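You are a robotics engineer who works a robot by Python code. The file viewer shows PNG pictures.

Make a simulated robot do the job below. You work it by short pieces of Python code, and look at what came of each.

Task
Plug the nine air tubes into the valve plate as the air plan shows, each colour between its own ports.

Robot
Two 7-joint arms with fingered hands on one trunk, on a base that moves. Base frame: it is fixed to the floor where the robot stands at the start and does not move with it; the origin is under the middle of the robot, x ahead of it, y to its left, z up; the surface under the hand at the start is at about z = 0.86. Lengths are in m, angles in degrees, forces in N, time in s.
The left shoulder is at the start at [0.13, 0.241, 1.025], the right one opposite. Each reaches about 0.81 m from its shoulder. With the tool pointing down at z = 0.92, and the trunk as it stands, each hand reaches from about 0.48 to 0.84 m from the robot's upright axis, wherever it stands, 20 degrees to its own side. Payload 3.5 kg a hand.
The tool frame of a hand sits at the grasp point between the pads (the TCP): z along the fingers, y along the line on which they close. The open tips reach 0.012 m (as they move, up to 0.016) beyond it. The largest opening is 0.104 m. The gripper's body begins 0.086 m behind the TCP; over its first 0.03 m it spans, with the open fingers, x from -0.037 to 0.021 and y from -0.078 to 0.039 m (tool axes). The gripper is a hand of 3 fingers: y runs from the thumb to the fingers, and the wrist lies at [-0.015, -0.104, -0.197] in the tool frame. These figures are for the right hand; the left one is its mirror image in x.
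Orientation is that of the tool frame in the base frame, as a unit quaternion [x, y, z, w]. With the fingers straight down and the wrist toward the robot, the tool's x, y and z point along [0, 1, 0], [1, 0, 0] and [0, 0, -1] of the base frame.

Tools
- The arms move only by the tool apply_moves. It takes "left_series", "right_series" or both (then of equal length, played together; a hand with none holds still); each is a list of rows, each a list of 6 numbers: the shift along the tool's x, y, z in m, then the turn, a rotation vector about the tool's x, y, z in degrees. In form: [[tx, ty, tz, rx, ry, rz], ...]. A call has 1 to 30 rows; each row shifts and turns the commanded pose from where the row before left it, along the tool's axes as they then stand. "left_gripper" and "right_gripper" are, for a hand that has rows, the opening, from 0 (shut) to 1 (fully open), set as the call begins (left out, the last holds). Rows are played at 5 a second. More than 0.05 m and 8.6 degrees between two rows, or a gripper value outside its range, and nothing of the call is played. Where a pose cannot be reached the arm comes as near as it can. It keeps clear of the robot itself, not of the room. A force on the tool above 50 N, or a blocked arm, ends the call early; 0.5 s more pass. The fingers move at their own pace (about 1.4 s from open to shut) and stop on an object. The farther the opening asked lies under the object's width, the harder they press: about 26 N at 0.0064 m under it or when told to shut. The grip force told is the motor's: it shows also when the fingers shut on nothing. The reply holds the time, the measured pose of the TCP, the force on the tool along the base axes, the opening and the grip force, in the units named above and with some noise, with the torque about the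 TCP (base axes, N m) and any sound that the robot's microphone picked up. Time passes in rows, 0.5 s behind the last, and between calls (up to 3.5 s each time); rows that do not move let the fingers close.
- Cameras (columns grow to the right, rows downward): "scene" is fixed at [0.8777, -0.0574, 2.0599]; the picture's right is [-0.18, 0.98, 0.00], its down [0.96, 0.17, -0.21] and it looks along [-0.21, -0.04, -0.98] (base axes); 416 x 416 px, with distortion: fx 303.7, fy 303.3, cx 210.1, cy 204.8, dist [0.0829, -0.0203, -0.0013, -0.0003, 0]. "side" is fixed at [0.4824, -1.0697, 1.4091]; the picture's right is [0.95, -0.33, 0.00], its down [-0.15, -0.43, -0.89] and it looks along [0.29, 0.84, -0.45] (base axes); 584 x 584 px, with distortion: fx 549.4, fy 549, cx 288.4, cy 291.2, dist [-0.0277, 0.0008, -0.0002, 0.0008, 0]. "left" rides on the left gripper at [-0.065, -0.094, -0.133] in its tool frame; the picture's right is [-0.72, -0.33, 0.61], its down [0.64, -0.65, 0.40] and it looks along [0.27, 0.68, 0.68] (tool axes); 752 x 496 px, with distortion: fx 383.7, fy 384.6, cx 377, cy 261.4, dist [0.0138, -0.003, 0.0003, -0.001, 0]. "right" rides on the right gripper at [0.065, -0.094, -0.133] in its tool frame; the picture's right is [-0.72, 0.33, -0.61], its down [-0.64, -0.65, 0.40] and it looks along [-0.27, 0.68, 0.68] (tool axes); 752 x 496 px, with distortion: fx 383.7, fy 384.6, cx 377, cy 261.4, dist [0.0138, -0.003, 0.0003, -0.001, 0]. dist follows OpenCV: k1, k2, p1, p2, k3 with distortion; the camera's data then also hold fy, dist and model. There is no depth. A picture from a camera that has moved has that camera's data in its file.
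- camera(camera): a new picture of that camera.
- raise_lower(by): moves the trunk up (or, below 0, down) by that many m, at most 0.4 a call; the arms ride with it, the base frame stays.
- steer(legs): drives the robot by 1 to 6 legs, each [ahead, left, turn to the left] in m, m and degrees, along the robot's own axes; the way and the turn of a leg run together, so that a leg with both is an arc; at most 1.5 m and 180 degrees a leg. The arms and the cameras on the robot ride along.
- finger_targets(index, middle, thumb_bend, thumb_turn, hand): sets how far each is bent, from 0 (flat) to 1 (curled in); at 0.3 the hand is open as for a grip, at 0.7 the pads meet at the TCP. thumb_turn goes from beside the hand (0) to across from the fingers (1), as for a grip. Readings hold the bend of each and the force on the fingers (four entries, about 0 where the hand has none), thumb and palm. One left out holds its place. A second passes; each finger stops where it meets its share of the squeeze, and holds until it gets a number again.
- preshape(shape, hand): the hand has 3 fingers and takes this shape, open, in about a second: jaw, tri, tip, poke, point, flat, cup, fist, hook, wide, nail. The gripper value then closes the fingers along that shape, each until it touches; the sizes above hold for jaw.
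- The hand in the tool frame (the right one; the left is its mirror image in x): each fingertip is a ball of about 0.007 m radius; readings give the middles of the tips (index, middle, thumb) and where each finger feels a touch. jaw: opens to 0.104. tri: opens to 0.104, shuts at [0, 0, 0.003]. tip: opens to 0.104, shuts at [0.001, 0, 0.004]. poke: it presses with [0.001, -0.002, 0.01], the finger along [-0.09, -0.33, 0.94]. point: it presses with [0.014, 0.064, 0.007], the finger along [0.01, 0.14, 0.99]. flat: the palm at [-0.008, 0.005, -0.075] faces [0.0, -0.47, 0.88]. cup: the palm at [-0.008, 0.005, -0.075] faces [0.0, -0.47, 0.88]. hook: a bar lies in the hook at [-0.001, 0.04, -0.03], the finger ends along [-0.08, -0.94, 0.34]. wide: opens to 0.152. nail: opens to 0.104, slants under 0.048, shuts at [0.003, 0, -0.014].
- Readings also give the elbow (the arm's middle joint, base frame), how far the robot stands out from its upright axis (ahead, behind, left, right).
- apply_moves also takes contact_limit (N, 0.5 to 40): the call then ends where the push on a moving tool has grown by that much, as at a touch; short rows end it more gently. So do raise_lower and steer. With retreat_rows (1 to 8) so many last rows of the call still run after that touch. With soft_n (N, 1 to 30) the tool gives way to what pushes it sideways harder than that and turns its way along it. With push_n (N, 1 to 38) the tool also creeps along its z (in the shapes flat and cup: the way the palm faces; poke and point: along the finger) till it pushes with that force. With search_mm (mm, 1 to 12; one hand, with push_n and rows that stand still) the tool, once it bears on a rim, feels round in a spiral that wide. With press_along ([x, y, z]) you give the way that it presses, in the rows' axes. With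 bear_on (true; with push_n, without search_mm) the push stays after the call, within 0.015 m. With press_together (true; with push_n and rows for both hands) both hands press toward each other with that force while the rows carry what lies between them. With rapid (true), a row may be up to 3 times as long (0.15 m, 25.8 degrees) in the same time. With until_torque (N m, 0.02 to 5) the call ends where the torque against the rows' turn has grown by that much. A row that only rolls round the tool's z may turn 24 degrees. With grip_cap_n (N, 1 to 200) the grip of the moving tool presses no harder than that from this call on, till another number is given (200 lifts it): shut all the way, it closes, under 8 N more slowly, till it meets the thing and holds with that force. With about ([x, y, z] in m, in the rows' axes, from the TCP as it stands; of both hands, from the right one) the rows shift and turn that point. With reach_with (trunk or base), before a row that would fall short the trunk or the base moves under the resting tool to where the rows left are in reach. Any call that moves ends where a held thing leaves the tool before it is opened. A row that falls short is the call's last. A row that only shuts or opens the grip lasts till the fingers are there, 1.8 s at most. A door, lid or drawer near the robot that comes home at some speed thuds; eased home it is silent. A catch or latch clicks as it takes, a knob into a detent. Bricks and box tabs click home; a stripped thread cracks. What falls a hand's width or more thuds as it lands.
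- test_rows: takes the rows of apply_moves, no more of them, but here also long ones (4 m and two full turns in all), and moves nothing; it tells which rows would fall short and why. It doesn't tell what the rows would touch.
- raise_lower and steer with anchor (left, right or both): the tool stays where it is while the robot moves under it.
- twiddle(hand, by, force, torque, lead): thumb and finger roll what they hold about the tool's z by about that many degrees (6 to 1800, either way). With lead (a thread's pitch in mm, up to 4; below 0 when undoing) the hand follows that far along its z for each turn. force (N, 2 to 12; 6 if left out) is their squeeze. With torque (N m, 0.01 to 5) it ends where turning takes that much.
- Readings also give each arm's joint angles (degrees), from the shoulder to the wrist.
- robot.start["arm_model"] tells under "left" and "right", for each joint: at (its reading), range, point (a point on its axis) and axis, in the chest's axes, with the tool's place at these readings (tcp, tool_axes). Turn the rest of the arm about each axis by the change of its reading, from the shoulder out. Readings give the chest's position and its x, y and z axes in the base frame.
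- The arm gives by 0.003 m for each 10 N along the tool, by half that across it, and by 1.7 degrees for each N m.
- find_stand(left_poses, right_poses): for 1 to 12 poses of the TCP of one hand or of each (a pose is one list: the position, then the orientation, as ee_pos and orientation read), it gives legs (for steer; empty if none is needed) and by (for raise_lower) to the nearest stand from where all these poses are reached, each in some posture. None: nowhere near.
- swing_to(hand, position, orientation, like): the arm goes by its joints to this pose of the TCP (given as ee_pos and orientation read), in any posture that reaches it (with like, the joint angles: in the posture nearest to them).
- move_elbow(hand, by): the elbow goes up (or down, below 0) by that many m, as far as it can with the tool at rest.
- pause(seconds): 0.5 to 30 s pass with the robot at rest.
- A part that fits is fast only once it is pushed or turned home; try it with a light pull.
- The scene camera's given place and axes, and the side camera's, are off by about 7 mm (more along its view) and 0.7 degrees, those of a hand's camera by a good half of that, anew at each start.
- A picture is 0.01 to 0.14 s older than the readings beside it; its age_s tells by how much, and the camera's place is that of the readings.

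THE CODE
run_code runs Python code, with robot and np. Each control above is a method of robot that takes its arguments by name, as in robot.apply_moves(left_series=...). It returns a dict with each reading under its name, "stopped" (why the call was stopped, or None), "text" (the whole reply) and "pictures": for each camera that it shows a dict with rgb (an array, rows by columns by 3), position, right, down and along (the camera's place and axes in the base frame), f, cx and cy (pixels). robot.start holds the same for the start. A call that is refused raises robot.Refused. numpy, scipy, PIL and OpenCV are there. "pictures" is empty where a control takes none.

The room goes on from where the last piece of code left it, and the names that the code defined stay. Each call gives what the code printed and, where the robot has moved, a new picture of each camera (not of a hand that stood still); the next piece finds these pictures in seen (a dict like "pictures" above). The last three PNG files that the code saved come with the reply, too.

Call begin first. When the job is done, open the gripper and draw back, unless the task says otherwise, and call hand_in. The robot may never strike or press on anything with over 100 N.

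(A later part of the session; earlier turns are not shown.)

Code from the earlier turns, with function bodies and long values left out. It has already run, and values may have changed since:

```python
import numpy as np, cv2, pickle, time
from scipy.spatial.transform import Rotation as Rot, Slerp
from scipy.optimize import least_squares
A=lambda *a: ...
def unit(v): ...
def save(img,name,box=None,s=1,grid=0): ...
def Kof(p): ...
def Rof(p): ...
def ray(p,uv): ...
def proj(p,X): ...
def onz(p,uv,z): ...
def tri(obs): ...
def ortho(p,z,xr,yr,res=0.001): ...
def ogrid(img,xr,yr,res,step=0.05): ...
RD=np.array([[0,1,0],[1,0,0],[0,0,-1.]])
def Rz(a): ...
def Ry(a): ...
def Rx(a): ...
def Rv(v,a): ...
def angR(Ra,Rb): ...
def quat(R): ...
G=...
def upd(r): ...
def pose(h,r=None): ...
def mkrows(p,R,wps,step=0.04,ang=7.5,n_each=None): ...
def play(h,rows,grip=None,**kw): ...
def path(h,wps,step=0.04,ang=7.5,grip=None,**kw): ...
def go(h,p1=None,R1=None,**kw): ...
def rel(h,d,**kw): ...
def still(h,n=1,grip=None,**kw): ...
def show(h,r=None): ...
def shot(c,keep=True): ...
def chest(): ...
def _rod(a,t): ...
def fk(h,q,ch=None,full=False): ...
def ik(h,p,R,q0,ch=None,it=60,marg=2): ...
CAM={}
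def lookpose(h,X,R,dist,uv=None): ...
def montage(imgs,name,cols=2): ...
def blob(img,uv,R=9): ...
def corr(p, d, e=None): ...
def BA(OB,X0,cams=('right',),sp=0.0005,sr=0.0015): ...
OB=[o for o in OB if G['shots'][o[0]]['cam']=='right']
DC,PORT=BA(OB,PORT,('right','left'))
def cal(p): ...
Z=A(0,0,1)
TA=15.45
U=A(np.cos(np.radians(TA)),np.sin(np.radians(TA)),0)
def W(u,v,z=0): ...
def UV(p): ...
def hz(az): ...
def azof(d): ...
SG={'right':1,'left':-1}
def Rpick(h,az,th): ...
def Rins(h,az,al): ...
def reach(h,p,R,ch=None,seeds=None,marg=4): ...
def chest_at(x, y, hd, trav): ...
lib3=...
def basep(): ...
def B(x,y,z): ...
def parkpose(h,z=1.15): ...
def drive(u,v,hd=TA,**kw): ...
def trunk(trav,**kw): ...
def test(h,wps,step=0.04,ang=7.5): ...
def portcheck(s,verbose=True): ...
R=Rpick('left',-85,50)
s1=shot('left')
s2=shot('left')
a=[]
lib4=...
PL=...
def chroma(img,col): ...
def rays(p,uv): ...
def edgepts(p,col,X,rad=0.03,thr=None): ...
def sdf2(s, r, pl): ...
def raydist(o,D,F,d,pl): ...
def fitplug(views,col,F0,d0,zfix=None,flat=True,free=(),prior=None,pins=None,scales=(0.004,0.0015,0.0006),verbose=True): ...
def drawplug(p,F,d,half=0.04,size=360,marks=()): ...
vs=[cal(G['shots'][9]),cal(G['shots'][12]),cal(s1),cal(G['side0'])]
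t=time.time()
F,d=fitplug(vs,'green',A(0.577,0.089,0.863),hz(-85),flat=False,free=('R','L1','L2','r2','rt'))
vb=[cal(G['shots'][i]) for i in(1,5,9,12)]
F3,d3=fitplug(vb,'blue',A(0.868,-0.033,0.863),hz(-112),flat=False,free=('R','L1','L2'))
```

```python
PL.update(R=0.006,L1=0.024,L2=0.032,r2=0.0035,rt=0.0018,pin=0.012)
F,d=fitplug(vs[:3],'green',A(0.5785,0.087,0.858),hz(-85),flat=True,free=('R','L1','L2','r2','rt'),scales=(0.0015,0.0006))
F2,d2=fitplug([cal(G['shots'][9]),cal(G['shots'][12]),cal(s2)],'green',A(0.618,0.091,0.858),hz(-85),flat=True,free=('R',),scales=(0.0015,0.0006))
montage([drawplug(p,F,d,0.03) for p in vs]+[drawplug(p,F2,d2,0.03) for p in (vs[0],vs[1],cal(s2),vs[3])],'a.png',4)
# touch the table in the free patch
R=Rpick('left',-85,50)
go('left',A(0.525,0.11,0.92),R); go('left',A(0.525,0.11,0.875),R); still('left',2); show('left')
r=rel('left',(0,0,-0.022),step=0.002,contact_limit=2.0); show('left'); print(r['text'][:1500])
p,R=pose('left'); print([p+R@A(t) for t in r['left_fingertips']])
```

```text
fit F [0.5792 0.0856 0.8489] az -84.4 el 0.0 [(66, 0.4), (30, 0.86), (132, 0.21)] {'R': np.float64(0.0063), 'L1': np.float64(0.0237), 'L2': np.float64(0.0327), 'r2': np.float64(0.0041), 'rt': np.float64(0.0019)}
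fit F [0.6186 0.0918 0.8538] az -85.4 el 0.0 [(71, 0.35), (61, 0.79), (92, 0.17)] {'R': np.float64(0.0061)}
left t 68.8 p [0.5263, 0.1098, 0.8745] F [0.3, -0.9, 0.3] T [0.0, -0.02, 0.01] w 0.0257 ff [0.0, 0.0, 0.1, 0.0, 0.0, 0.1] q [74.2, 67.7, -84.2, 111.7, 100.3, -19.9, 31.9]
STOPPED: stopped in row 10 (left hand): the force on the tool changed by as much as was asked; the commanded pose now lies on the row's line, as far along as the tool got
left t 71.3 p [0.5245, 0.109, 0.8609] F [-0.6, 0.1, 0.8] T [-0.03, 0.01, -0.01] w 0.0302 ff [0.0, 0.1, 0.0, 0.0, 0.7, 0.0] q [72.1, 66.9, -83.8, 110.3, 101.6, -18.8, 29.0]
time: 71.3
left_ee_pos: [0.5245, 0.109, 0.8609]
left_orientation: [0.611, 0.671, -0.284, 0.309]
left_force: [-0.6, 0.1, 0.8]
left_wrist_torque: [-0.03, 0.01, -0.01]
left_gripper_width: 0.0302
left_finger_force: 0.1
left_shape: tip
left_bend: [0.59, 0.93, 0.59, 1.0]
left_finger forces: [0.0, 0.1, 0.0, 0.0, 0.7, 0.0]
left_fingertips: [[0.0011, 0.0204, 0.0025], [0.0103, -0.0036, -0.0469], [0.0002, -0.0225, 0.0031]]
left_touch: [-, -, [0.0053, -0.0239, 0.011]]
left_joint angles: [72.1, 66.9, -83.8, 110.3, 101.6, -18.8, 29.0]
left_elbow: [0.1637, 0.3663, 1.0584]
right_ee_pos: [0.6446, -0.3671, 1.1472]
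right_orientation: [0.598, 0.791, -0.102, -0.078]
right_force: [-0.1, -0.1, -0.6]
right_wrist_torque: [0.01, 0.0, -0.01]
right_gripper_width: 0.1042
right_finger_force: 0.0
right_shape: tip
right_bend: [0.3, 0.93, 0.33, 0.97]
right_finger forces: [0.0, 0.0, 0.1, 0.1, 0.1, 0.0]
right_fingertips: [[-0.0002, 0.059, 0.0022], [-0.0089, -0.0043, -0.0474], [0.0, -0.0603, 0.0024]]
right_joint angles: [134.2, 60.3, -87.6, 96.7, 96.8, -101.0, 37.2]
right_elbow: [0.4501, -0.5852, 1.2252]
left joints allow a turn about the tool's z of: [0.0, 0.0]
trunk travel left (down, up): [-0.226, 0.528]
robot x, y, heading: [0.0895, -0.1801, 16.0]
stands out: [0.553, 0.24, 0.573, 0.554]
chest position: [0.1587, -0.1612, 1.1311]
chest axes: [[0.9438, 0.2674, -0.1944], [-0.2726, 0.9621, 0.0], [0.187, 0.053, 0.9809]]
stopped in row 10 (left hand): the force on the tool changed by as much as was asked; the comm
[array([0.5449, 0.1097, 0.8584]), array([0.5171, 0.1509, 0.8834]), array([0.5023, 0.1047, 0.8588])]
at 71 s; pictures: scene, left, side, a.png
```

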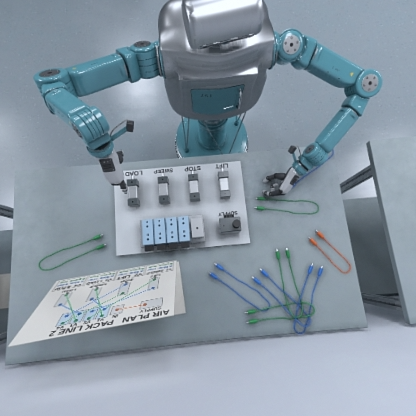

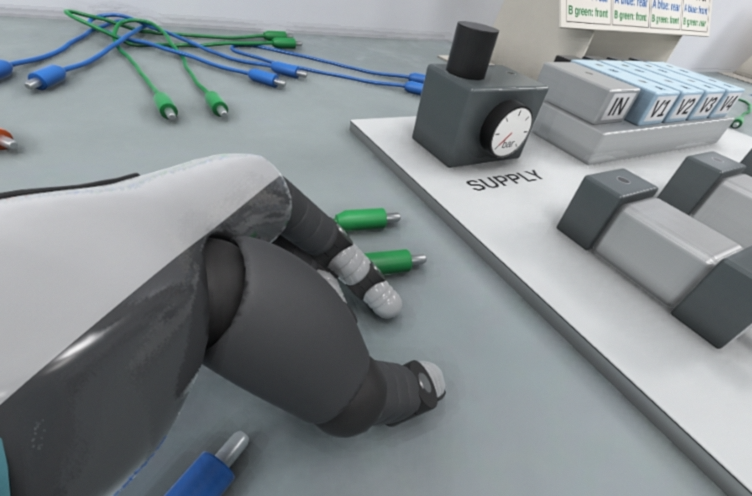

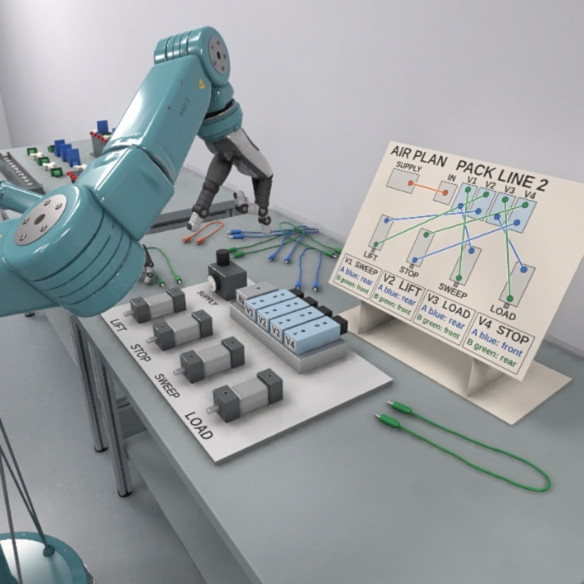

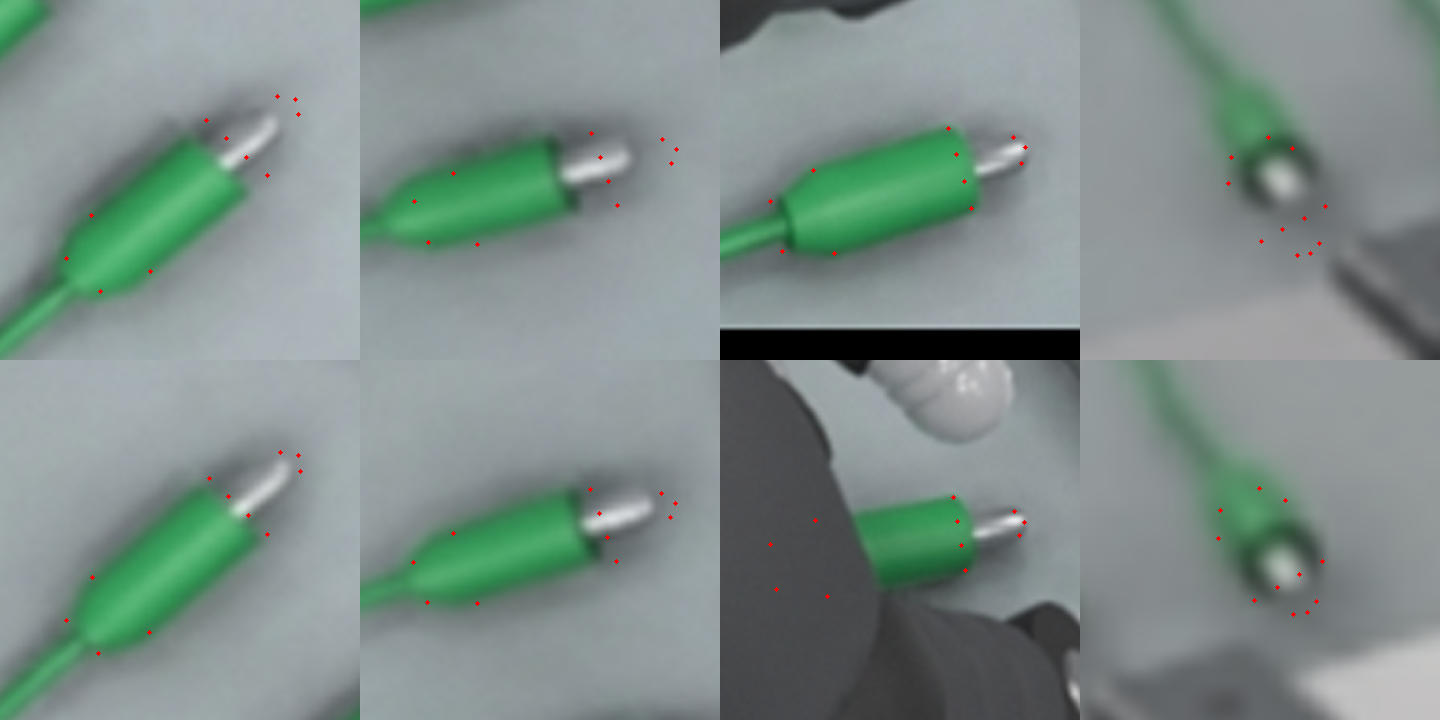

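```python
s3=shot('left')
for s in(s1,s2,s3): portcheck(s)
R=Rpick('left',-85,50)
go('left',A(0.53,0.11,0.98),R)
new=[s1,s2,s3]
for p,R in[(W(0.60,-0.12,1.02),Rpick('left',-100,45)),(W(0.60,-0.18,1.04),Rpick('left',-110,20)),(W(0.62,-0.20,1.03),Rpick('left',-130,35)),(W(0.60,-0.22,1.04),Rpick('left',-90,0)),(W(0.56,-0.25,1.02),Rins('left',TA+40,65)),(W(0.52,-0.20,1.0),Rins('left',TA+40,50)),(W(0.58,-0.22,1.02),Rins('left',TA+0,55)),(W(0.56,-0.16,1.02),Rins('left',TA-40,55))]:
    t=test('left',[(p,R)]); 
    if 'every row' not in t: print(t[:200]); continue
    go('left',p,R); still('left',3); s=shot('left'); new.append(s); show('left'); portcheck(s)
montage([cv2.resize(s['rgb'],None,fx=.5,fy=.5,interpolation=cv2.INTER_AREA) for s in new],'a.png',4)
```

```text
port err mm {'IN': [-2.1, -0.7], 'LIFTf': [-2.2, -0.6], 'LIFTr': [-2.0, -1.0], 'STOPr': [-2.0, -1.1], 'SUP': [-2.2, -0.7], 'SWEEPr': [-1.9, -0.9], 'V1A': [-2.1, -0.7], 'V1B': [-2.3, -0.4], 'V2A': [-2.1, -0.7], 'V2B': [-2.3, -0.5], 'V3A': [-2.1, -0.5], 'V3B': [-2.2, -0.4], 'V4A': [-2.1, -0.5], 'V4B': [-2.2, -0.4]}
port err mm {'IN': [-2.0, -0.6], 'LIFTr': [-2.2, 0.2], 'STOPr': [-2.2, -0.6], 'SUP': [-1.8, -0.2], 'V1A': [-2.0, -0.9], 'V1B': [-2.0, -0.4], 'V2A': [-1.9, -1.2], 'V2B': [-1.9, -1.3], 'V3A': [-1.9, -1.5], 'V3B': [-1.9, -1.0], 'V4A': [-1.8, -1.8], 'V4B': [-1.6, -1.9]}
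port err mm {'IN': [-3.2, 1.2], 'LIFTr': [-1.5, 0.2], 'SUP': [-3.4, 0.7], 'V1A': [-2.7, 1.2], 'V2A': [-2.5, 1.2], 'V3A': [-2.3, 1.2]}
left t 74.2 p [0.608, 0.0412, 1.0208] F [1.2, -0.1, 0.1] T [0.0, 0.02, 0.01] w 0.0302 ff [0.0, 0.0, 0.0, 0.0, 0.1, 0.0] q [92.8, 44.7, -74.0, 92.7, 109.4, -49.2, 29.0]
port err mm {'IN': [0.2, -2.1], 'LIFTr': [-0.4, -1.5], 'LOADf': [-0.8, -2.2], 'LOADr': [-0.4, -2.7], 'STOPr': [-0.2, -1.9], 'SWEEPf': [-0.6, -2.6], 'SWEEPr': [-0.3, -2.4], 'V1A': [0.0, -2.4], 'V1B': [0.2, -2.3], 'V2A': [-0.0, -2.6], 'V2B': [0.3, -2.6], 'V3A': [0.1, -2.7], 'V3B': [0.4, -2.9], 'V4A': [0.1, -3.1], 'V4B': [0.5, -3.0]}
left t 76.2 p [0.6293, -0.0119, 1.0392] F [-0.6, -0.1, -0.8] T [0.03, -0.02, 0.0] w 0.0302 ff [0.0, 0.0, 0.0, 0.0, 0.1, 0.1] q [108.0, 29.3, -82.1, 88.1, 95.8, -60.0, 30.8]
port err mm {'IN': [-1.1, -0.3], 'LIFTr': [-0.7, -0.4], 'LOADr': [-1.3, 0.9], 'STOPf': [-0.9, -0.4], 'STOPr': [-0.9, -0.3], 'SUP': [-0.8, -0.5], 'SWEEPr': [-1.0, 0.1], 'V1A': [-1.2, -0.2], 'V1B': [-1.3, -0.1], 'V2A': [-1.3, -0.0], 'V2B': [-1.5, -0.0], 'V3A': [-1.4, 0.2], 'V3B': [-1.5, 0.2], 'V4A': [-1.6, 0.4], 'V4B': [-1.8, 0.4]}
left t 78.2 p [0.6502, -0.0268, 1.0299] F [0.3, -0.1, 0.5] T [0.01, -0.01, 0.01] w 0.0302 ff [0.1, 0.1, 0.1, 0.0, 0.0, 0.0] q [99.4, 14.5, -71.1, 52.5, 117.9, -75.6, -8.0]
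port err mm {'LIFTr': [0.4, -1.0], 'LOADf': [-0.2, -0.3], 'LOADr': [-0.2, -0.8], 'STOPf': [0.1, -0.9], 'STOPr': [0.2, -1.0], 'V1A': [0.1, -1.4], 'V2A': [-0.0, -1.3], 'V2B': [-0.0, -1.5], 'V3A': [-0.1, -1.4], 'V3B': [-0.1, -1.5], 'V4A': [-0.2, -1.4], 'V4B': [-0.2, -1.5]}
left t 81.1 p [0.6373, -0.053, 1.0407] F [-0.4, 0.1, 0.3] T [0.0, -0.01, 0.0] w 0.0302 ff [0.0, 0.0, 0.0, 0.0, 0.0, 0.1] q [122.0, 12.9, -96.4, 90.3, 77.0, -71.2, 66.1]
port err mm {'IN': [-1.4, -0.2], 'LIFTr': [-1.2, -0.2], 'STOPr': [-1.3, -0.2], 'SUP': [-1.1, -0.3], 'V1A': [-1.5, -0.2], 'V1B': [-1.5, -0.2], 'V2A': [-1.6, -0.0], 'V2B': [-1.7, -0.1], 'V3A': [-1.7, 0.1], 'V3B': [-1.8, 0.0], 'V4A': [-1.9, 0.3], 'V4B': [-2.0, 0.3]}
left t 83.5 p [0.6067, -0.092, 1.0199] F [0.2, 0.0, -0.2] T [0.01, -0.01, 0.01] w 0.0302 ff [0.1, 0.1, 0.0, 0.0, 0.0, 0.0] q [126.7, 8.0, -100.9, 101.5, 69.4, -66.5, 43.6]
port err mm {'IN': [-1.4, -0.4], 'LIFTr': [-0.9, -0.2], 'STOPr': [-1.1, -0.2], 'SWEEPr': [-1.2, -0.0], 'V1A': [-1.4, -0.3], 'V1B': [-1.6, -0.3], 'V2A': [-1.6, -0.2], 'V2B': [-1.7, -0.3], 'V3A': [-1.7, -0.0], 'V3B': [-1.9, -0.2], 'V4A': [-1.7, 0.1], 'V4B': [-2.0, 0.0]}
left t 85.4 p [0.5531, -0.0555, 1.0025] F [-0.2, -0.5, -0.3] T [0.03, 0.03, 0.03] w 0.0302 ff [0.0, 0.1, 0.0, 0.0, 0.0, 0.1] q [130.8, 8.3, -107.6, 121.3, 56.3, -78.0, 57.9]
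port err mm {'IN': [2.1, -1.8], 'LIFTr': [0.7, -1.1], 'STOPr': [1.1, -1.9], 'SUP': [2.2, -1.0], 'V1A': [2.0, -2.2], 'V1B': [2.0, -2.1], 'V2A': [1.9, -2.5], 'V2B': [2.1, -2.5], 'V3A': [1.9, -2.8], 'V3B': [2.1, -2.6], 'V4B': [2.0, -2.8]}
left t 87.7 p [0.6175, -0.0575, 1.0171] F [-0.6, -0.1, 0.0] T [0.0, 0.02, 0.0] w 0.0302 ff [0.0, 0.1, 0.0, 0.0, 0.1, 0.0] q [129.1, 23.5, -111.4, 107.3, 79.0, -32.3, -4.6]
port err mm {'IN': [1.4, -1.1], 'LIFTr': [0.9, -0.6], 'STOPf': [0.9, -1.1], 'STOPr': [0.9, -1.0], 'SUP': [1.4, -0.8], 'SWEEPf': [0.9, -1.3], 'SWEEPr': [1.0, -1.4], 'V1A': [1.3, -1.4], 'V2A': [1.3, -1.5], 'V2B': [1.5, -1.5], 'V3A': [1.3, -1.7], 'V3B': [1.6, -1.7], 'V4A': [1.6, -2.1], 'V4B': [1.7, -2.1]}
left t 90.0 p [0.5821, -0.003, 1.019] F [0.8, -0.9, 0.0] T [-0.02, 0.01, -0.01] w 0.0302 ff [0.0, 0.1, 0.0, 0.0, 0.0, 0.1] q [109.6, 37.7, -89.5, 95.9, 128.7, -55.7, -93.1]
port err mm {'IN': [-1.8, 0.1], 'LIFTf': [-0.5, 0.3], 'LIFTr': [-1.0, 0.0], 'LOADf': [-1.6, 3.4], 'STOPr': [-1.2, 0.5], 'SWEEPf': [-0.9, 1.7], 'V1B': [-1.9, 0.2]}
at 90 s; pictures: scene, left, side, a.png
```

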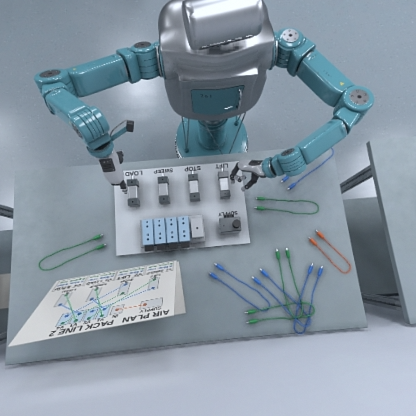

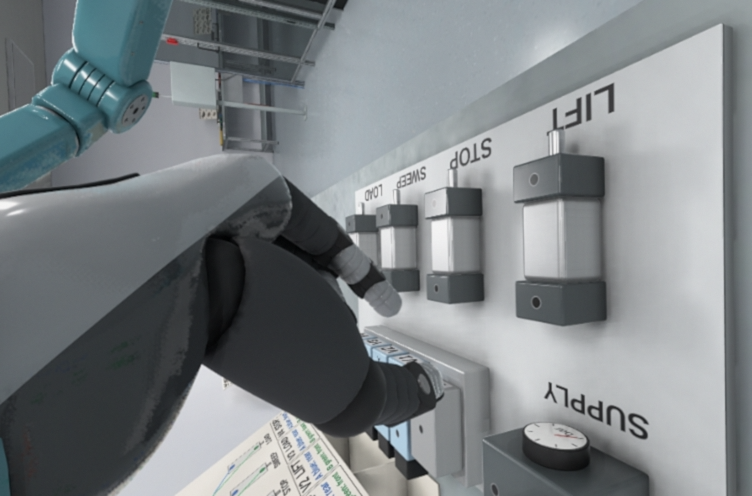

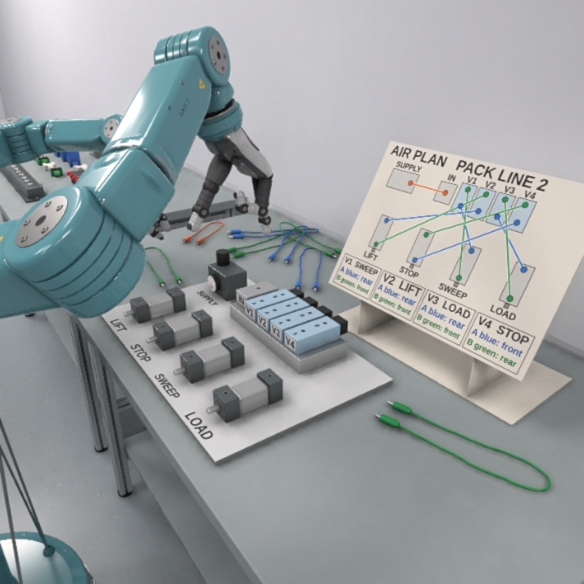

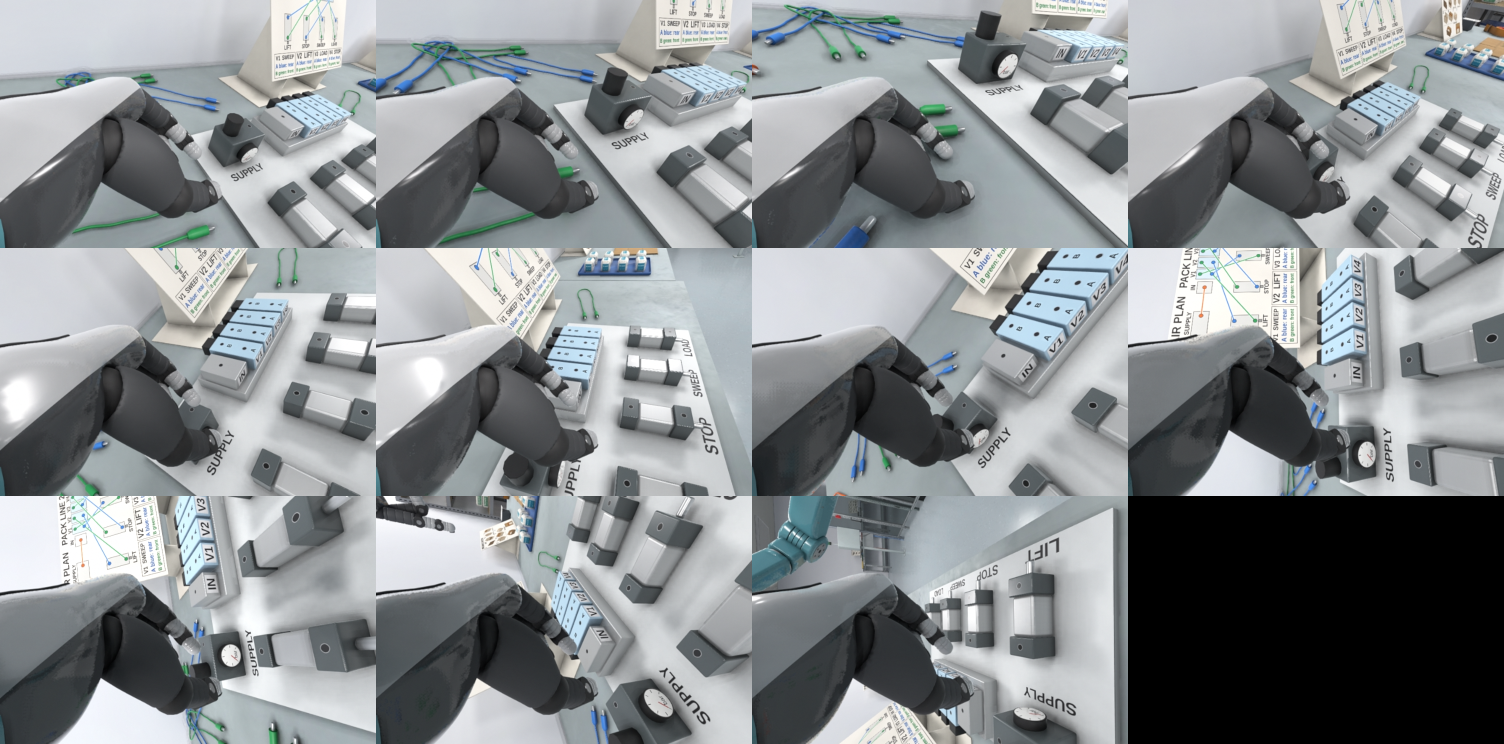

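```python
def addobs(s,tol=4):
    c=cal(s); n0=0
    for n,X in PORT.items():
        v=X-c['position']
        if v@c['along']<0.05 or -v[2]/np.linalg.norm(v)<0.22: continue
        uv=proj(c,X); rr=int(max(9,min(16,0.009/np.linalg.norm(v)*384)))
        b=blob(s['rgb'],uv,rr) if (0<uv[0]<752 and 0<uv[1]<496) else None
        if b is not None and np.linalg.norm(b-uv)<tol: OB.append((s['id'],n,b)); n0+=1
    return n0
print([addobs(s,6) for s in new])
DC2,PORT2=BA(OB,PORT,('right','left'),sp=0.0007,sr=0.002)
for n in('IN','LIFTf','LOADf','V4B'): print(n,PORT2[n],UV(PORT2[n]))
DC.update(DC2); PORT=PORT2
vs=[cal(G['shots'][9]),cal(G['shots'][12]),cal(s1),cal(s3)]
F,d=fitplug(vs,'green',A(0.5785,0.087,0.856),hz(-85),flat=True,scales=(0.0015,0.0006))
for v in vs: fitplug([v],'green',A(0.5785,0.087,0.856),hz(-85),zfix=0.856,scales=(0.0015,0.0006))
```

```text
[14, 11, 1, 15, 15, 12, 12, 13, 13, 14, 7]
px rms [0.06, 0.06, 0.04, 0.04, 0.04, 0.05, 0.05, 0.06, 0.05, 0.03, 0.05, 0.05, 0.06, 0.08, 0.09, 0.0, 0.06, 0.04, 0.04, 0.05, 0.05, 0.05, 0.08, 0.09]
cam [[-3.2102  0.472   3.4842 -1.4044 -0.902  -0.4786]
 [-4.5566  1.6946  7.9457 -0.3047 -4.1874 -4.3033]] sd [0.7339 0.6319 0.8454 1.4054 1.4313 1.4804 0.462  0.3712 0.7219 1.037  0.9226 1.3855 0.5061 0.4177 0.5057]
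E mm/mrad
 [[-0.2  0.   0.2  0.1 -0.5 -0.8]
 [ 0.3  0.5  0.1 -0.5  0.1 -1.2]
 [-0.   0.  -0.7  0.2 -0.3 -0.1]
 [ 0.4 -0.6  0.9  1.8  2.1 -0.2]
 [-0.4  0.8 -0.7 -1.4 -1.4 -1.1]
 [-0.5 -0.6  0.6  0.5 -0.3  1.2]
 [ 0.2 -0.3 -0.3  0.4  0.9  1.2]
 [-0.2  0.1  0.3 -0.6 -1.5  0.8]
 [ 0.3  0.2 -0.3 -0.4  1.   0.2]
 [ 0.2  0.1 -0.3  0.4  1.2  0.5]
 [ 0.1 -0.4  0.4  0.4  0.5  0.9]
 [-0.3 -0.  -0.9  0.5  0.6 -0.3]
 [ 0.6  0.5  0.2 -1.4  1.3  1.3]
 [-0.6 -0.5  1.1  1.3 -0.1  1.1]
 [ 0.6 -0.6  1.   0.2 -2.2 -0.2]
 [-0.  -0.   0.   0.  -0.  -0. ]
 [-0.3  0.5  0.1 -0.8 -1.3 -0. ]
 [-0.2  0.2 -0.1  1.4 -0.3 -0.3]
 [ 0.1  0.4 -0.7 -0.7 -0.3 -1.2]
 [-0.2 -0.2  0.2  1.   0.2 -0.8]
 [-0.3 -0.4  0.1 -0.5 -0.6 -0.4]
 [ 0.8  0.7  0.3 -0.9  0.7  0.1]
 [ 0.2 -0.6 -0.6 -0.7  1.3 -0.2]
 [-0.6  0.4 -0.5 -0.2 -1.2 -0.5]]
IN [ 0.7468 -0.1245  0.9207] [ 0.6867 -0.3189  0.9207]
LIFTf [ 0.5154 -0.0638  0.9002] [ 0.4798 -0.1988  0.9002]
LOADf [ 0.6111 -0.4108  0.9004] [ 0.4796 -0.5588  0.9004]
V4B [ 0.82   -0.296   0.9206] [ 0.7115 -0.5038  0.9206]
fit F [0.5761 0.0888 0.8585] az -83.7 el -0.0 [(17, 0.71), (4, 0.65), (137, 0.29), (119, 0.29)] {}
fit F [0.5783 0.0893 0.856 ] az -84.7 el 0.0 [(92, 0.3)] {}
fit F [0.579  0.0911 0.856 ] az -84.6 el 0.0 [(83, 0.37)] {}
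fit F [0.5768 0.0875 0.856 ] az -84.3 el -0.0 [(140, 0.24)] {}
fit F [0.579  0.0876 0.856 ] az -83.9 el 0.0 [(120, 0.21)] {}
at 90 s; pictures: none, as the robot has not moved
```

```python
lib5=r'''
ZT=0.850; ZP=0.856; TIPC=A(0,0,0.0033)
def meas(h,n=3):
    ps=[];Rs=[]
    for i in range(n):
        s=shot(h,False); ps.append(s['tp']); Rs.append(s['tR'])
    return np.mean(ps,0),Rot.from_matrix(np.array(Rs)).mean().as_matrix(),np.std(ps,0)
def fine(h,p,R,tol=0.0008,n=3):
    for i in range(n):
        still(h,1); pp,RR=pose(h)
        if np.linalg.norm(pp-p)<tol and angR(R,RR)<0.4: break
        go(h,p,R)
    return pose(h)
'''
open('lib5.py','w').write(lib5); exec(lib5)
h='left'
print(meas('left',6))
F=A(0.578,0.088,0.856); d=hz(-84.3)
R=Rpick(h,azof(d),50); c=F-d*0.016; pg=c-R@TIPC; pg[2]=0.8615
go(h,pg+A(0,0.02,0.14),R,grip=0.25); go(h,pg+A(0,0,0.015),R); print(fine(h,pg+A(0,0,0.015),R)[0],pg)
r=rel(h,(0,0,-0.018),step=0.002,contact_limit=1.5); show(h)
rel(h,(0,0,0.0005))
s=shot(h); pre=drawplug(cal(s),F,d,0.04,500)
r=still(h,1,grip=0.0); r=still(h,2); show(h); print(r['left_fingertips'],r.get('left_touch'),r['left_finger_force'])
s=shot(h); mid=drawplug(cal(s),F,d,0.04,500)
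p0=pose(h)[0]
r=rel(h,(0,0,0.04),step=0.008); r=still(h,2); show(h); print(r['left_fingertips'],r.get('left_touch'))
s=shot(h); post=drawplug(cal(s),F+pose(h)[0]-p0,d,0.04,500)
montage([pre,mid,post],'a.png',3)
```

```text
(array([ 0.5821, -0.003 ,  1.019 ]), array([[ 0.7419, -0.42  ,  0.5226],
       [-0.3433, -0.9075, -0.242 ],
       [ 0.5759,  0.0001, -0.8175]]), array([0., 0., 0.]))
  off target left 0.0044 0.2
[0.5779 0.1057 0.8766] [0.5762 0.1064 0.8615]
STOPPED: stopped in row 9 (left hand): the force on the tool changed by as much as was asked; the commanded pose now lies on the row's line, as far along as the tool got
left t 100.5 p [0.5767, 0.1064, 0.8623] F [-0.4, -0.5, 1.1] T [0.01, 0.0, -0.02] w 0.0268 ff [0.0, 0.0, 0.0, 0.1, 1.0, 0.0] q [94.4, 57.2, -109.7, 100.2, 132.1, -10.8, 7.6]
left t 103.3 p [0.5765, 0.1065, 0.8627] F [0.0, 0.3, 1.1] T [-0.02, 0.01, 0.01] w 0.0074 ff [10.0, 0.1, 0.0, 0.0, 10.1, 0.1] q [94.6, 57.2, -109.8, 100.3, 132.0, -10.7, 7.7]
[[-0.0003, 0.0107, 0.0045], [0.0073, -0.0028, -0.0574], [0.0002, -0.0101, 0.0032]] [[-0.0002, 0.0067, 0.0037], None, [0.0008, -0.0046, 0.0033]] 11.8
left t 105.5 p [0.5775, 0.1065, 0.9004] F [0.4, 0.3, -0.2] T [-0.01, -0.03, 0.0] w 0.0074 ff [9.9, 0.0, 0.0, 0.1, 9.6, 0.1] q [104.4, 58.3, -115.0, 103.5, 129.5, -12.5, 15.4]
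[[-0.0003, 0.0107, 0.0045], [0.0081, -0.002, -0.0581], [-0.0014, -0.0107, 0.0034]] [[0.0001, 0.0069, 0.0036], None, [0.0018, -0.0049, 0.0036]]
at 106 s; pictures: scene, left, side, a.png
```

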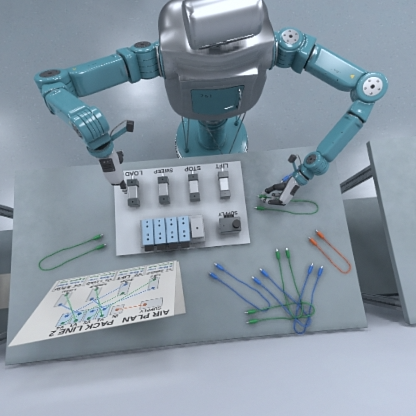

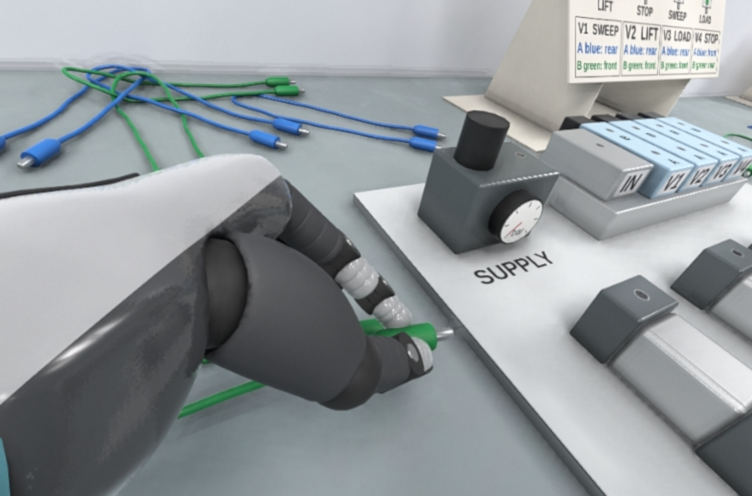

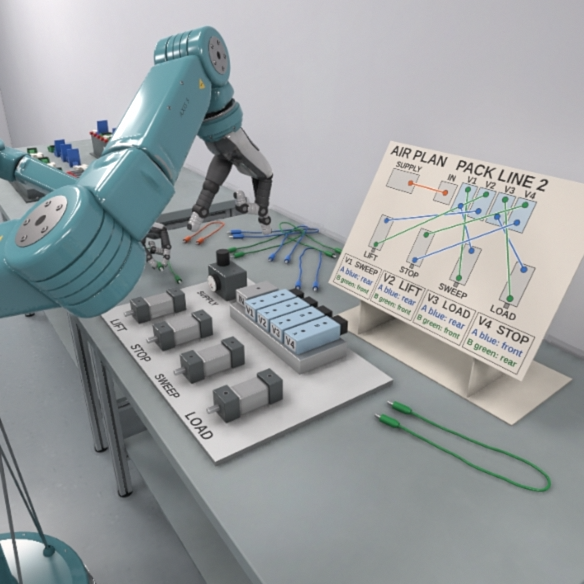

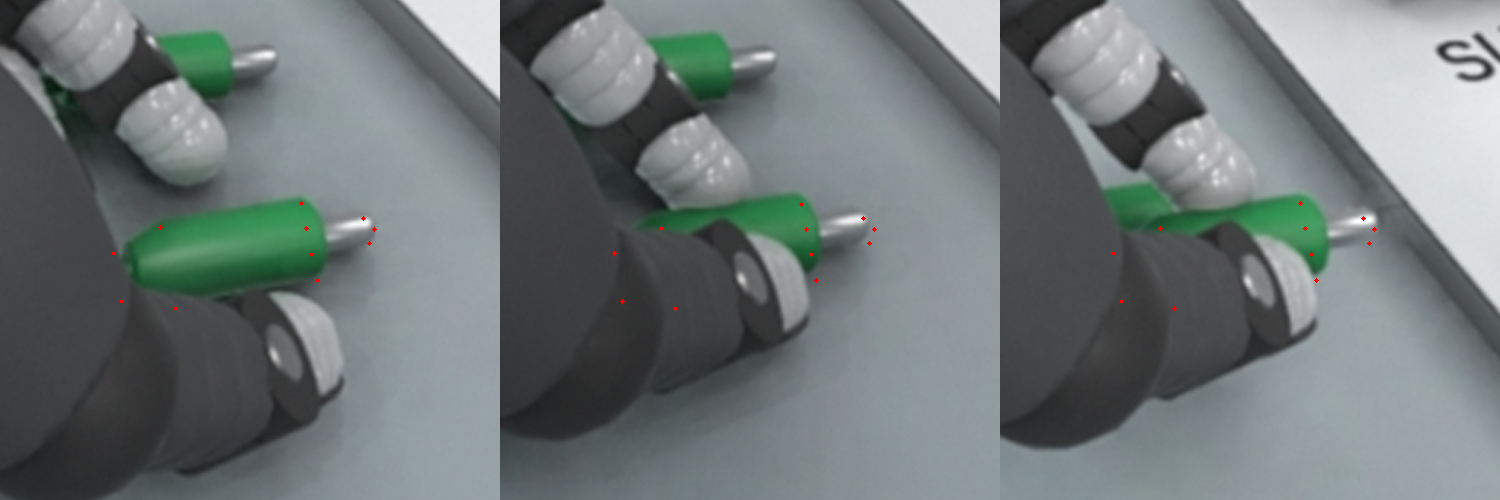

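```python
lib6=r'''
def camtool(h,s):
    # calibrated camera expressed in the tool frame
    c=cal(s); R=s['tR']; q=dict(c); q['position']=R.T@(c['position']-s['tp'])
    for k in('right','down','along'): q[k]=R.T@c[k]
    return q
'''
exec(lib6); open('lib6.py','w').write(lib6)
ss=G['shots'][-3:]
ct=[camtool('left',s) for s in ss]
for c in ct: print(c['position'],c['along'])
th=np.radians(50); dt=A(-np.cos(th),0,np.sin(th))
s=ss[0]
fitplug([cal(s)],'green',A(0.578,0.088,0.856),hz(-84.3),zfix=0.857,free=('R','L1','L2','r2'),scales=(0.0015,0.0006))
R1=Rins('left',TA+70,50)
wp=[(A(0.56,0.08,0.97),pose('left')[1]),(W(0.50,-0.13,0.98),R1)]
print(test('left',wp))
path('left',wp,step=0.02,ang=5); still('left',3); show('left')
s=shot('left'); c=camtool('left',s)
montage([drawplug(c,TIPC+dt*0.016,dt,0.04,500),drawplug(ct[2],TIPC+dt*0.016,dt,0.04,500)],'a.png')
```

```text
[-0.0585 -0.0881 -0.128 ] [0.2726 0.6851 0.6755]
[-0.0585 -0.0882 -0.128 ] [0.2724 0.6856 0.6751]
[-0.0596 -0.0902 -0.1303] [0.2706 0.6843 0.6772]
fit F [0.5783 0.0882 0.857 ] az -86.4 el 0.0 [(218, 0.18)] {'R': np.float64(0.0059), 'L1': np.float64(0.0211), 'L2': np.float64(0.0289), 'r2': np.float64(0.0035)}
every row is in reach
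left fingertips at the last pose, as now bent (base frame): [[0.528, 0.009, 0.979], [0.512, -0.023, 1.032], [0.507, 0.01, 0.979]]
left t 111.5 p [0.516, 0.0076, 0.9826] F [0.3, 0.0, 0.2] T [-0.02, 0.05, 0.03] w 0.0078 ff [9.5, 0.0, 0.0, 0.0, 9.4, 0.1] q [138.4, 1.7, -116.8, 119.9, 73.2, -87.2, 81.8]
at 112 s; pictures: scene, left, side, a.png
```

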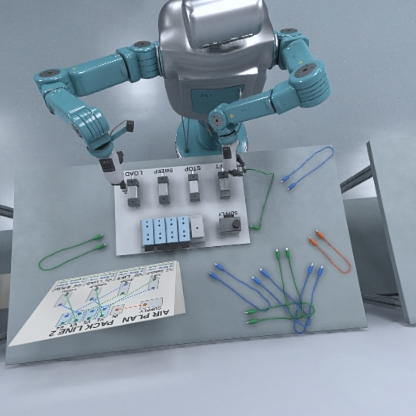

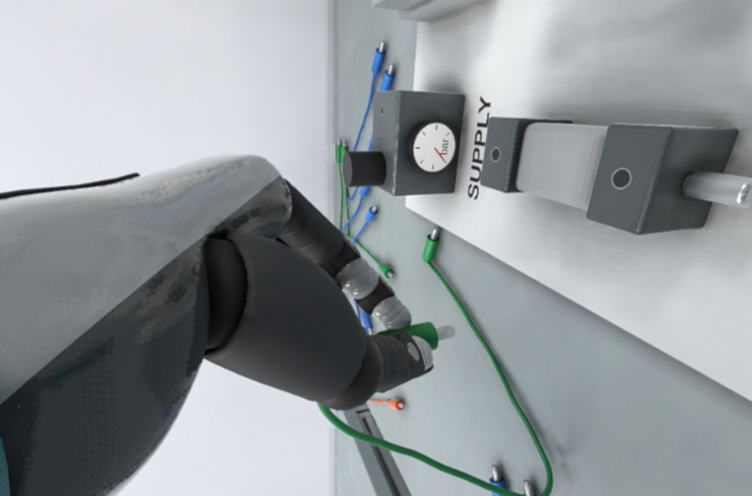

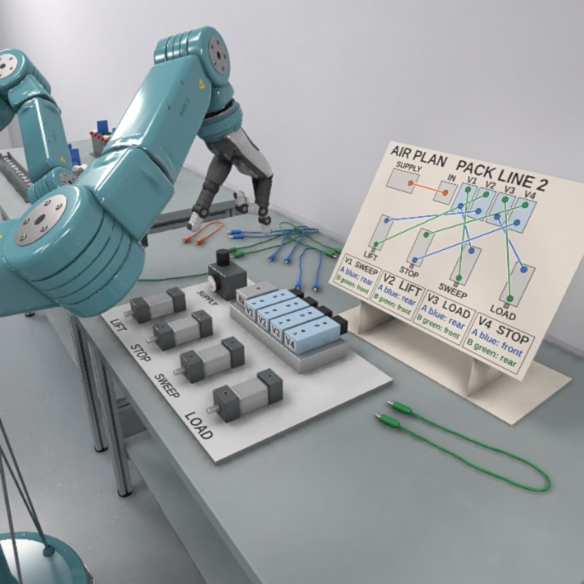

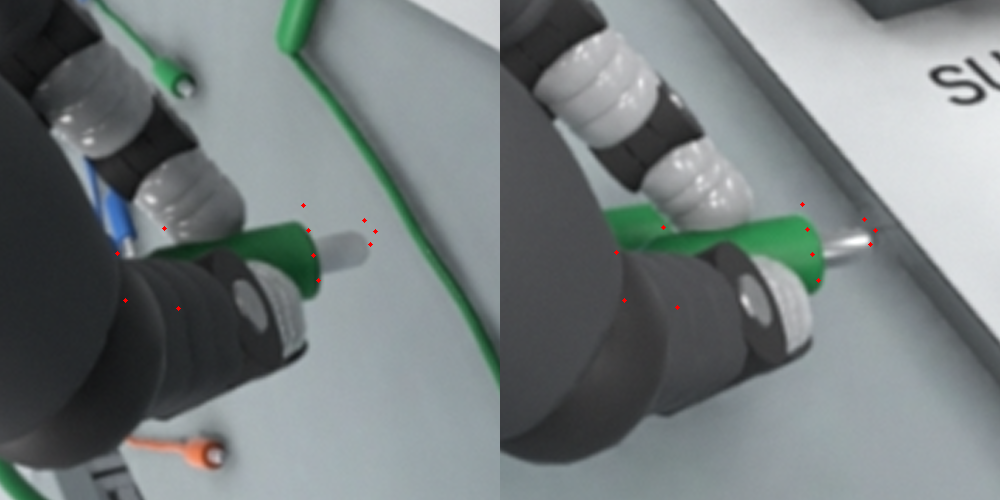

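```python
for s in G['shots']:
    if s['cam']=='left':
        R=s['tR']; print(s['id'],(R.T@(s['position']-s['tp'])*1000).round(1),np.degrees(Rot.from_matrix(CAM['left']['R'].T@R.T@Rof(s)).as_rotvec()).round(2))
for i in range(8):
    upd(robot.pause(seconds=0.5)); s=shot('left'); print(s['tp'],s['position'],(s['tR'].T@(s['position']-s['tp'])*1000).round(1),G['st']['left_joint angles'],G['st']['chest position'],list(portcheck(s,False).items())[:3])
```

```text
9 [ -66.4  -94.2 -132.3] [-0.03 -0.28  0.09]
10 [ -65.4  -95.5 -133.8] [ 0.11 -0.18  0.04]
11 [ -65.2  -96.2 -130.6] [ 0.08 -0.19  0.25]
12 [ -65.7  -95.3 -135.5] [ 0.07 -0.29  0.05]
13 [ -65.   -96.5 -132. ] [ 0.11 -0.22  0.07]
15 [ -65.4  -97.6 -131.3] [ 0.06 -0.1   0.03]
16 [ -63.9  -96.2 -135. ] [0.05 0.03 0.13]
17 [ -65.   -93.6 -132.9] [-0.   -0.07  0.04]
18 [ -66.2  -93.8 -132.7] [ 0.11 -0.08  0.19]
19 [ -65.4  -95.5 -133.2] [ 0.07 -0.11  0.25]
20 [ -66.2  -93.9 -133.3] [ 0.02 -0.16  0.15]
21 [ -66.   -96.2 -133.3] [ 0.06 -0.25  0.25]
22 [ -65.7  -95.9 -133.8] [ 0.17 -0.22  0.19]
23 [ -66.4  -94.9 -133.3] [ 0.09 -0.15  0.1 ]
24 [ -63.9  -96.5 -132.6] [ 0.18 -0.27  0.1 ]
25 [ -64.9  -93.2 -132.7] [ 0.07 -0.09  0.21]
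26 [ -65.   -93.9 -131.3] [ 0.05 -0.2   0.13]
27 [ -65.   -94.  -131.3] [ 0.09 -0.22  0.16]
28 [ -66.1  -96.  -133.6] [ 0.06 -0.04 -0.07]
29 [ -64.5  -95.5 -132.4] [-0.04 -0.11  0.09]
[0.516  0.0077 0.9826] [ 0.4103 -0.1187  1.043 ] [ -64.5  -95.5 -132.4] [138.4, 1.8, -116.8, 119.9, 73.2, -87.2, 81.8] [0.1583, -0.1612, 1.1315] [('LIFTr', [-1.8, 1.3]), ('SUP', [-3.2, 1.1])]
[0.516  0.0077 0.9826] [ 0.4103 -0.1187  1.043 ] [ -64.5  -95.5 -132.4] [138.4, 1.8, -116.8, 119.9, 73.2, -87.2, 81.8] [0.1583, -0.1612, 1.1315] [('LIFTr', [-1.8, 1.3]), ('SUP', [-3.2, 1.1])]
[0.516  0.0077 0.9826] [ 0.4103 -0.1187  1.043 ] [ -64.5  -95.5 -132.4] [138.4, 1.7, -116.8, 119.9, 73.2, -87.2, 81.8] [0.1583, -0.1612, 1.1315] [('LIFTr', [-1.8, 1.3]), ('SUP', [-3.2, 1.1])]
[0.516  0.0077 0.9826] [ 0.4103 -0.1187  1.043 ] [ -64.5  -95.5 -132.4] [138.4, 1.7, -116.8, 119.9, 73.2, -87.2, 81.8] [0.1583, -0.1612, 1.1315] [('LIFTr', [-1.8, 1.3]), ('SUP', [-3.1, 1.1])]
[0.516  0.0077 0.9826] [ 0.4103 -0.1187  1.043 ] [ -64.5  -95.5 -132.4] [138.4, 1.7, -116.8, 119.9, 73.2, -87.2, 81.8] [0.1583, -0.1612, 1.1315] [('LIFTr', [-1.8, 1.3]), ('SUP', [-3.2, 1.1])]
[0.516  0.0077 0.9826] [ 0.4103 -0.1187  1.043 ] [ -64.5  -95.5 -132.4] [138.4, 1.7, -116.8, 119.9, 73.2, -87.2, 81.8] [0.1583, -0.1612, 1.1315] [('LIFTr', [-1.8, 1.3]), ('SUP', [-3.2, 1.1])]
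[0.516  0.0077 0.9826] [ 0.4103 -0.1187  1.043 ] [ -64.5  -95.5 -132.4] [138.4, 1.7, -116.8, 119.9, 73.2, -87.2, 81.8] [0.1583, -0.1612, 1.1315] [('LIFTr', [-1.8, 1.3]), ('SUP', [-3.1, 1.1])]
[0.516  0.0077 0.9826] [ 0.4103 -0.1187  1.043 ] [ -64.5  -95.5 -132.4] [138.4, 1.7, -116.8, 119.9, 73.2, -87.2, 81.8] [0.1583, -0.1612, 1.1315] [('LIFTr', [-1.8, 1.3]), ('SUP', [-3.2, 1.1])]
at 116 s; pictures: scene, side
```

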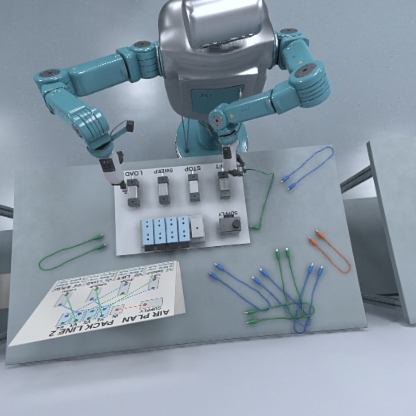

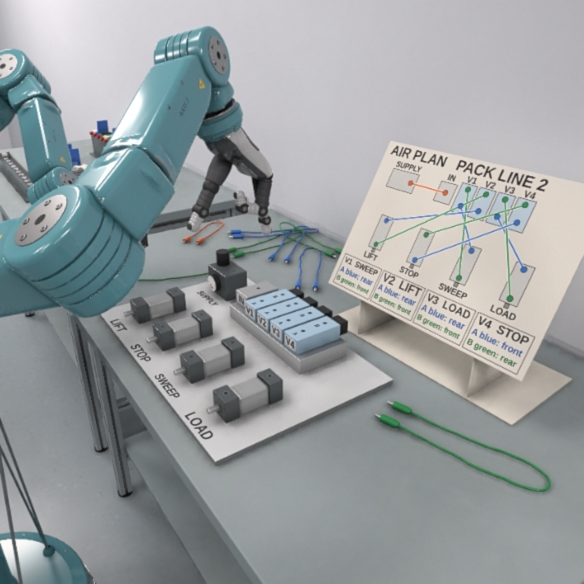

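```python
lib6=r'''
PL.update(R=0.0059,L1=0.022,L2=0.030,r2=0.0035,rt=0.0018,pin=0.011)
CT={}
def mount():
    for h in('left','right'):
        ss=[s for s in G['shots'] if s['cam']==h]
        t=np.mean([s['tR'].T@(s['position']-s['tp']) for s in ss],0); R=Rot.from_matrix(np.array([s['tR'].T@Rof(s) for s in ss])).mean().as_matrix()
        d=DC[h]; CT[h]=(t+R@d[:3],R@Rot.from_rotvec(d[3:]).as_matrix())
mount()
def camtool(s):
    q=dict(s); t,R=CT[s['cam']]; q['position']=t; q['right'],q['down'],q['along']=R.T; return q
def toolof(s):
    # tool pose from TCP reading and camera place, averaged
    c=cal(s); t,R=CT[s['cam']]; R2=Rof(c)@R.T; Rm=Rot.from_matrix(np.array([R2,s['tR']])).mean().as_matrix()
    return 0.5*(s['tp']+c['position']-Rm@t),Rm
def camat(s,p,R):
    q=dict(s); t,Rc=CT[s['cam']]; q['position']=p+R@t; q['right'],q['down'],q['along']=(R@Rc).T; return q
def wcam(s):
    return camat(s,*toolof(s)) if s['cam'] in CT else cal(s)
def dtool(h,th): return A(SG[h]*np.cos(np.radians(90-th))*0+SG[h]*np.cos(np.radians(th)),0,np.sin(np.radians(th)))
'''
exec(lib6); open('lib6.py','w').write(lib6); print(CT)
h='left'
for i in(25,26):
    s=G['shots'][i]; p,R=toolof(s)
    F,d=fitplug([wcam(s)],'green',A(0.578,0.088,0.856),hz(-85),zfix=0.856,scales=(0.0015,0.0006))
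    print('tool',p,'in tool F',R.T@(F-p),'d',R.T@d)
Ft0,dt0=R.T@(F-p),R.T@d
def inhand(s,col,Ft0,dt0,sy=0.0004,sdy=0.015,verbose=True):
    c0=Ft0-dt0*0.016
    pr=lambda F,d:np.r_[((F-d*0.016)[1]-c0[1])/sy,(d[1]-dt0[1])/sdy,(F-d*0.016-c0)[[0,2]]/0.002,(d-dt0)[[0,2]]/0.2]
    F,d=fitplug([camtool(s)],col,Ft0,dt0,flat=False,prior=pr,scales=(0.0015,0.0006),verbose=False)
    if verbose: print('in hand F',F*1000,'d',d,'theta %.1f'%np.degrees(np.arctan2(d[2],abs(d[0]))),'tip',(F+d*PL['pin'])*1000)
    return F,d
a=[]
for i in(26,27,28):
    s=G['shots'][i]; Ft,dt=inhand(s,'green',Ft0,dt0); a.append(drawplug(camtool(s),Ft,dt,0.03,450))
montage(a,'a.png',3)
```

```text
{'left': (array([-0.0586, -0.0895, -0.1294]), array([[-0.7207,  0.6376,  0.272 ],
       [-0.3207, -0.6546,  0.6846],
       [ 0.6146,  0.4062,  0.6763]])), 'right': (array([ 0.0666, -0.094 , -0.128 ]), array([[-0.7193, -0.6407, -0.2684],
       [ 0.327 , -0.6532,  0.6829],
       [-0.6129,  0.4034,  0.6794]]))}
plug not seen
Traceback (most recent call last):
  File "code22", line 27, in <module>
    F,d=fitplug([wcam(s)],'green',A(0.578,0.088,0.856),hz(-85),zfix=0.856,scales=(0.0015,0.0006))
    ^^^
TypeError: cannot unpack non-iterable NoneType object
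at 116 s; pictures: none, as the robot has not moved
```

```python
for i in(26,27):
    s=G['shots'][i]; p,R=toolof(s)
    F,d=fitplug([wcam(s)],'green',A(0.578,0.088,0.856),hz(-85),zfix=0.856,scales=(0.0015,0.0006))
    print('tool',p,'in tool F',R.T@(F-p),'d',R.T@d)
Ft0,dt0=R.T@(F-p),R.T@d
def inhand(s,col,Ft0,dt0,sy=0.0004,sdy=0.015,verbose=True):
    c0=Ft0-dt0*0.016
    pr=lambda F,d:np.r_[((F-d*0.016)[1]-c0[1])/sy,(d[1]-dt0[1])/sdy,(F-d*0.016-c0)[[0,2]]/0.002,(d-dt0)[[0,2]]/0.2]
    F,d=fitplug([camtool(s)],col,Ft0,dt0,flat=False,prior=pr,scales=(0.0015,0.0006),verbose=False)
    if verbose: print('in hand F',F*1000,'d',d,'theta %.1f'%np.degrees(np.arctan2(d[2],abs(d[0]))),'tip',(F+d*PL['pin'])*1000)
    return F,d
a=[]
for i in(27,28,29):
    s=G['shots'][i]; Ft,dt=inhand(s,'green',Ft0,dt0); a.append(drawplug(camtool(s),Ft,dt,0.03,450))
montage(a,'a.png',3)
```

```text
fit F [0.5786 0.0875 0.856 ] az -86.1 el -0.0 [(218, 0.21)] {}
tool [0.5775 0.106  0.8619] in tool F [-0.0074 -0.0008  0.018 ] d [-0.6418 -0.0351  0.766 ]
fit F [0.5797 0.0884 0.856 ] az -86.1 el 0.0 [(120, 0.25)] {}
tool [0.5773 0.1061 0.8622] in tool F [-0.0067  0.0005  0.0177] d [-0.6422 -0.0356  0.7657]
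in hand F [-6.8909  0.3748 17.4464] d [-0.6492 -0.0387  0.7597] theta 49.5 tip [-14.0318  -0.051   25.8026]
in hand F [-6.9025  0.3328 17.429 ] d [-0.6395 -0.0402  0.7677] theta 50.2 tip [-13.9371  -0.1089  25.8741]
in hand F [-7.7059  0.5885 17.8103] d [-0.7386 -0.028   0.6735] theta 42.4 tip [-15.831    0.2805  25.2189]
at 116 s; pictures: a.png
```

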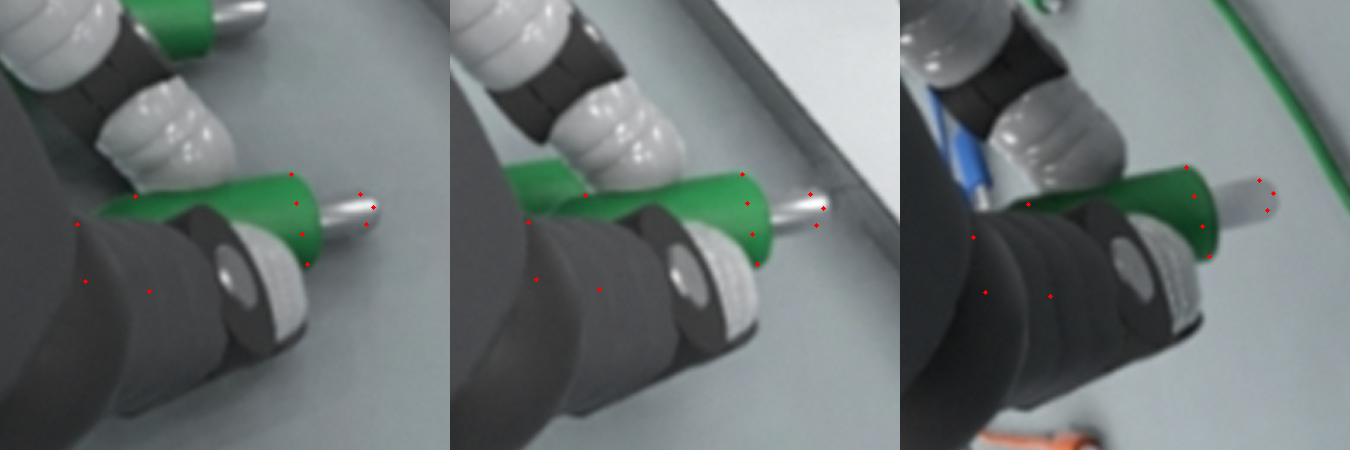

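```python
a=[]
for i in(28,29):
    im=G['shots'][i]['rgb']
    a.append(save(im,None,(370,305,470,370),7,10))
for i in(28,29):
    c=chroma(G['shots'][i]['rgb'],'green'); a.append(save(np.dstack([np.clip(c*400,0,255).astype(np.uint8)]*3),None,(370,305,470,370),7,10))
montage(a,'a.png',2)
```

```text
at 116 s; pictures: a.png
```

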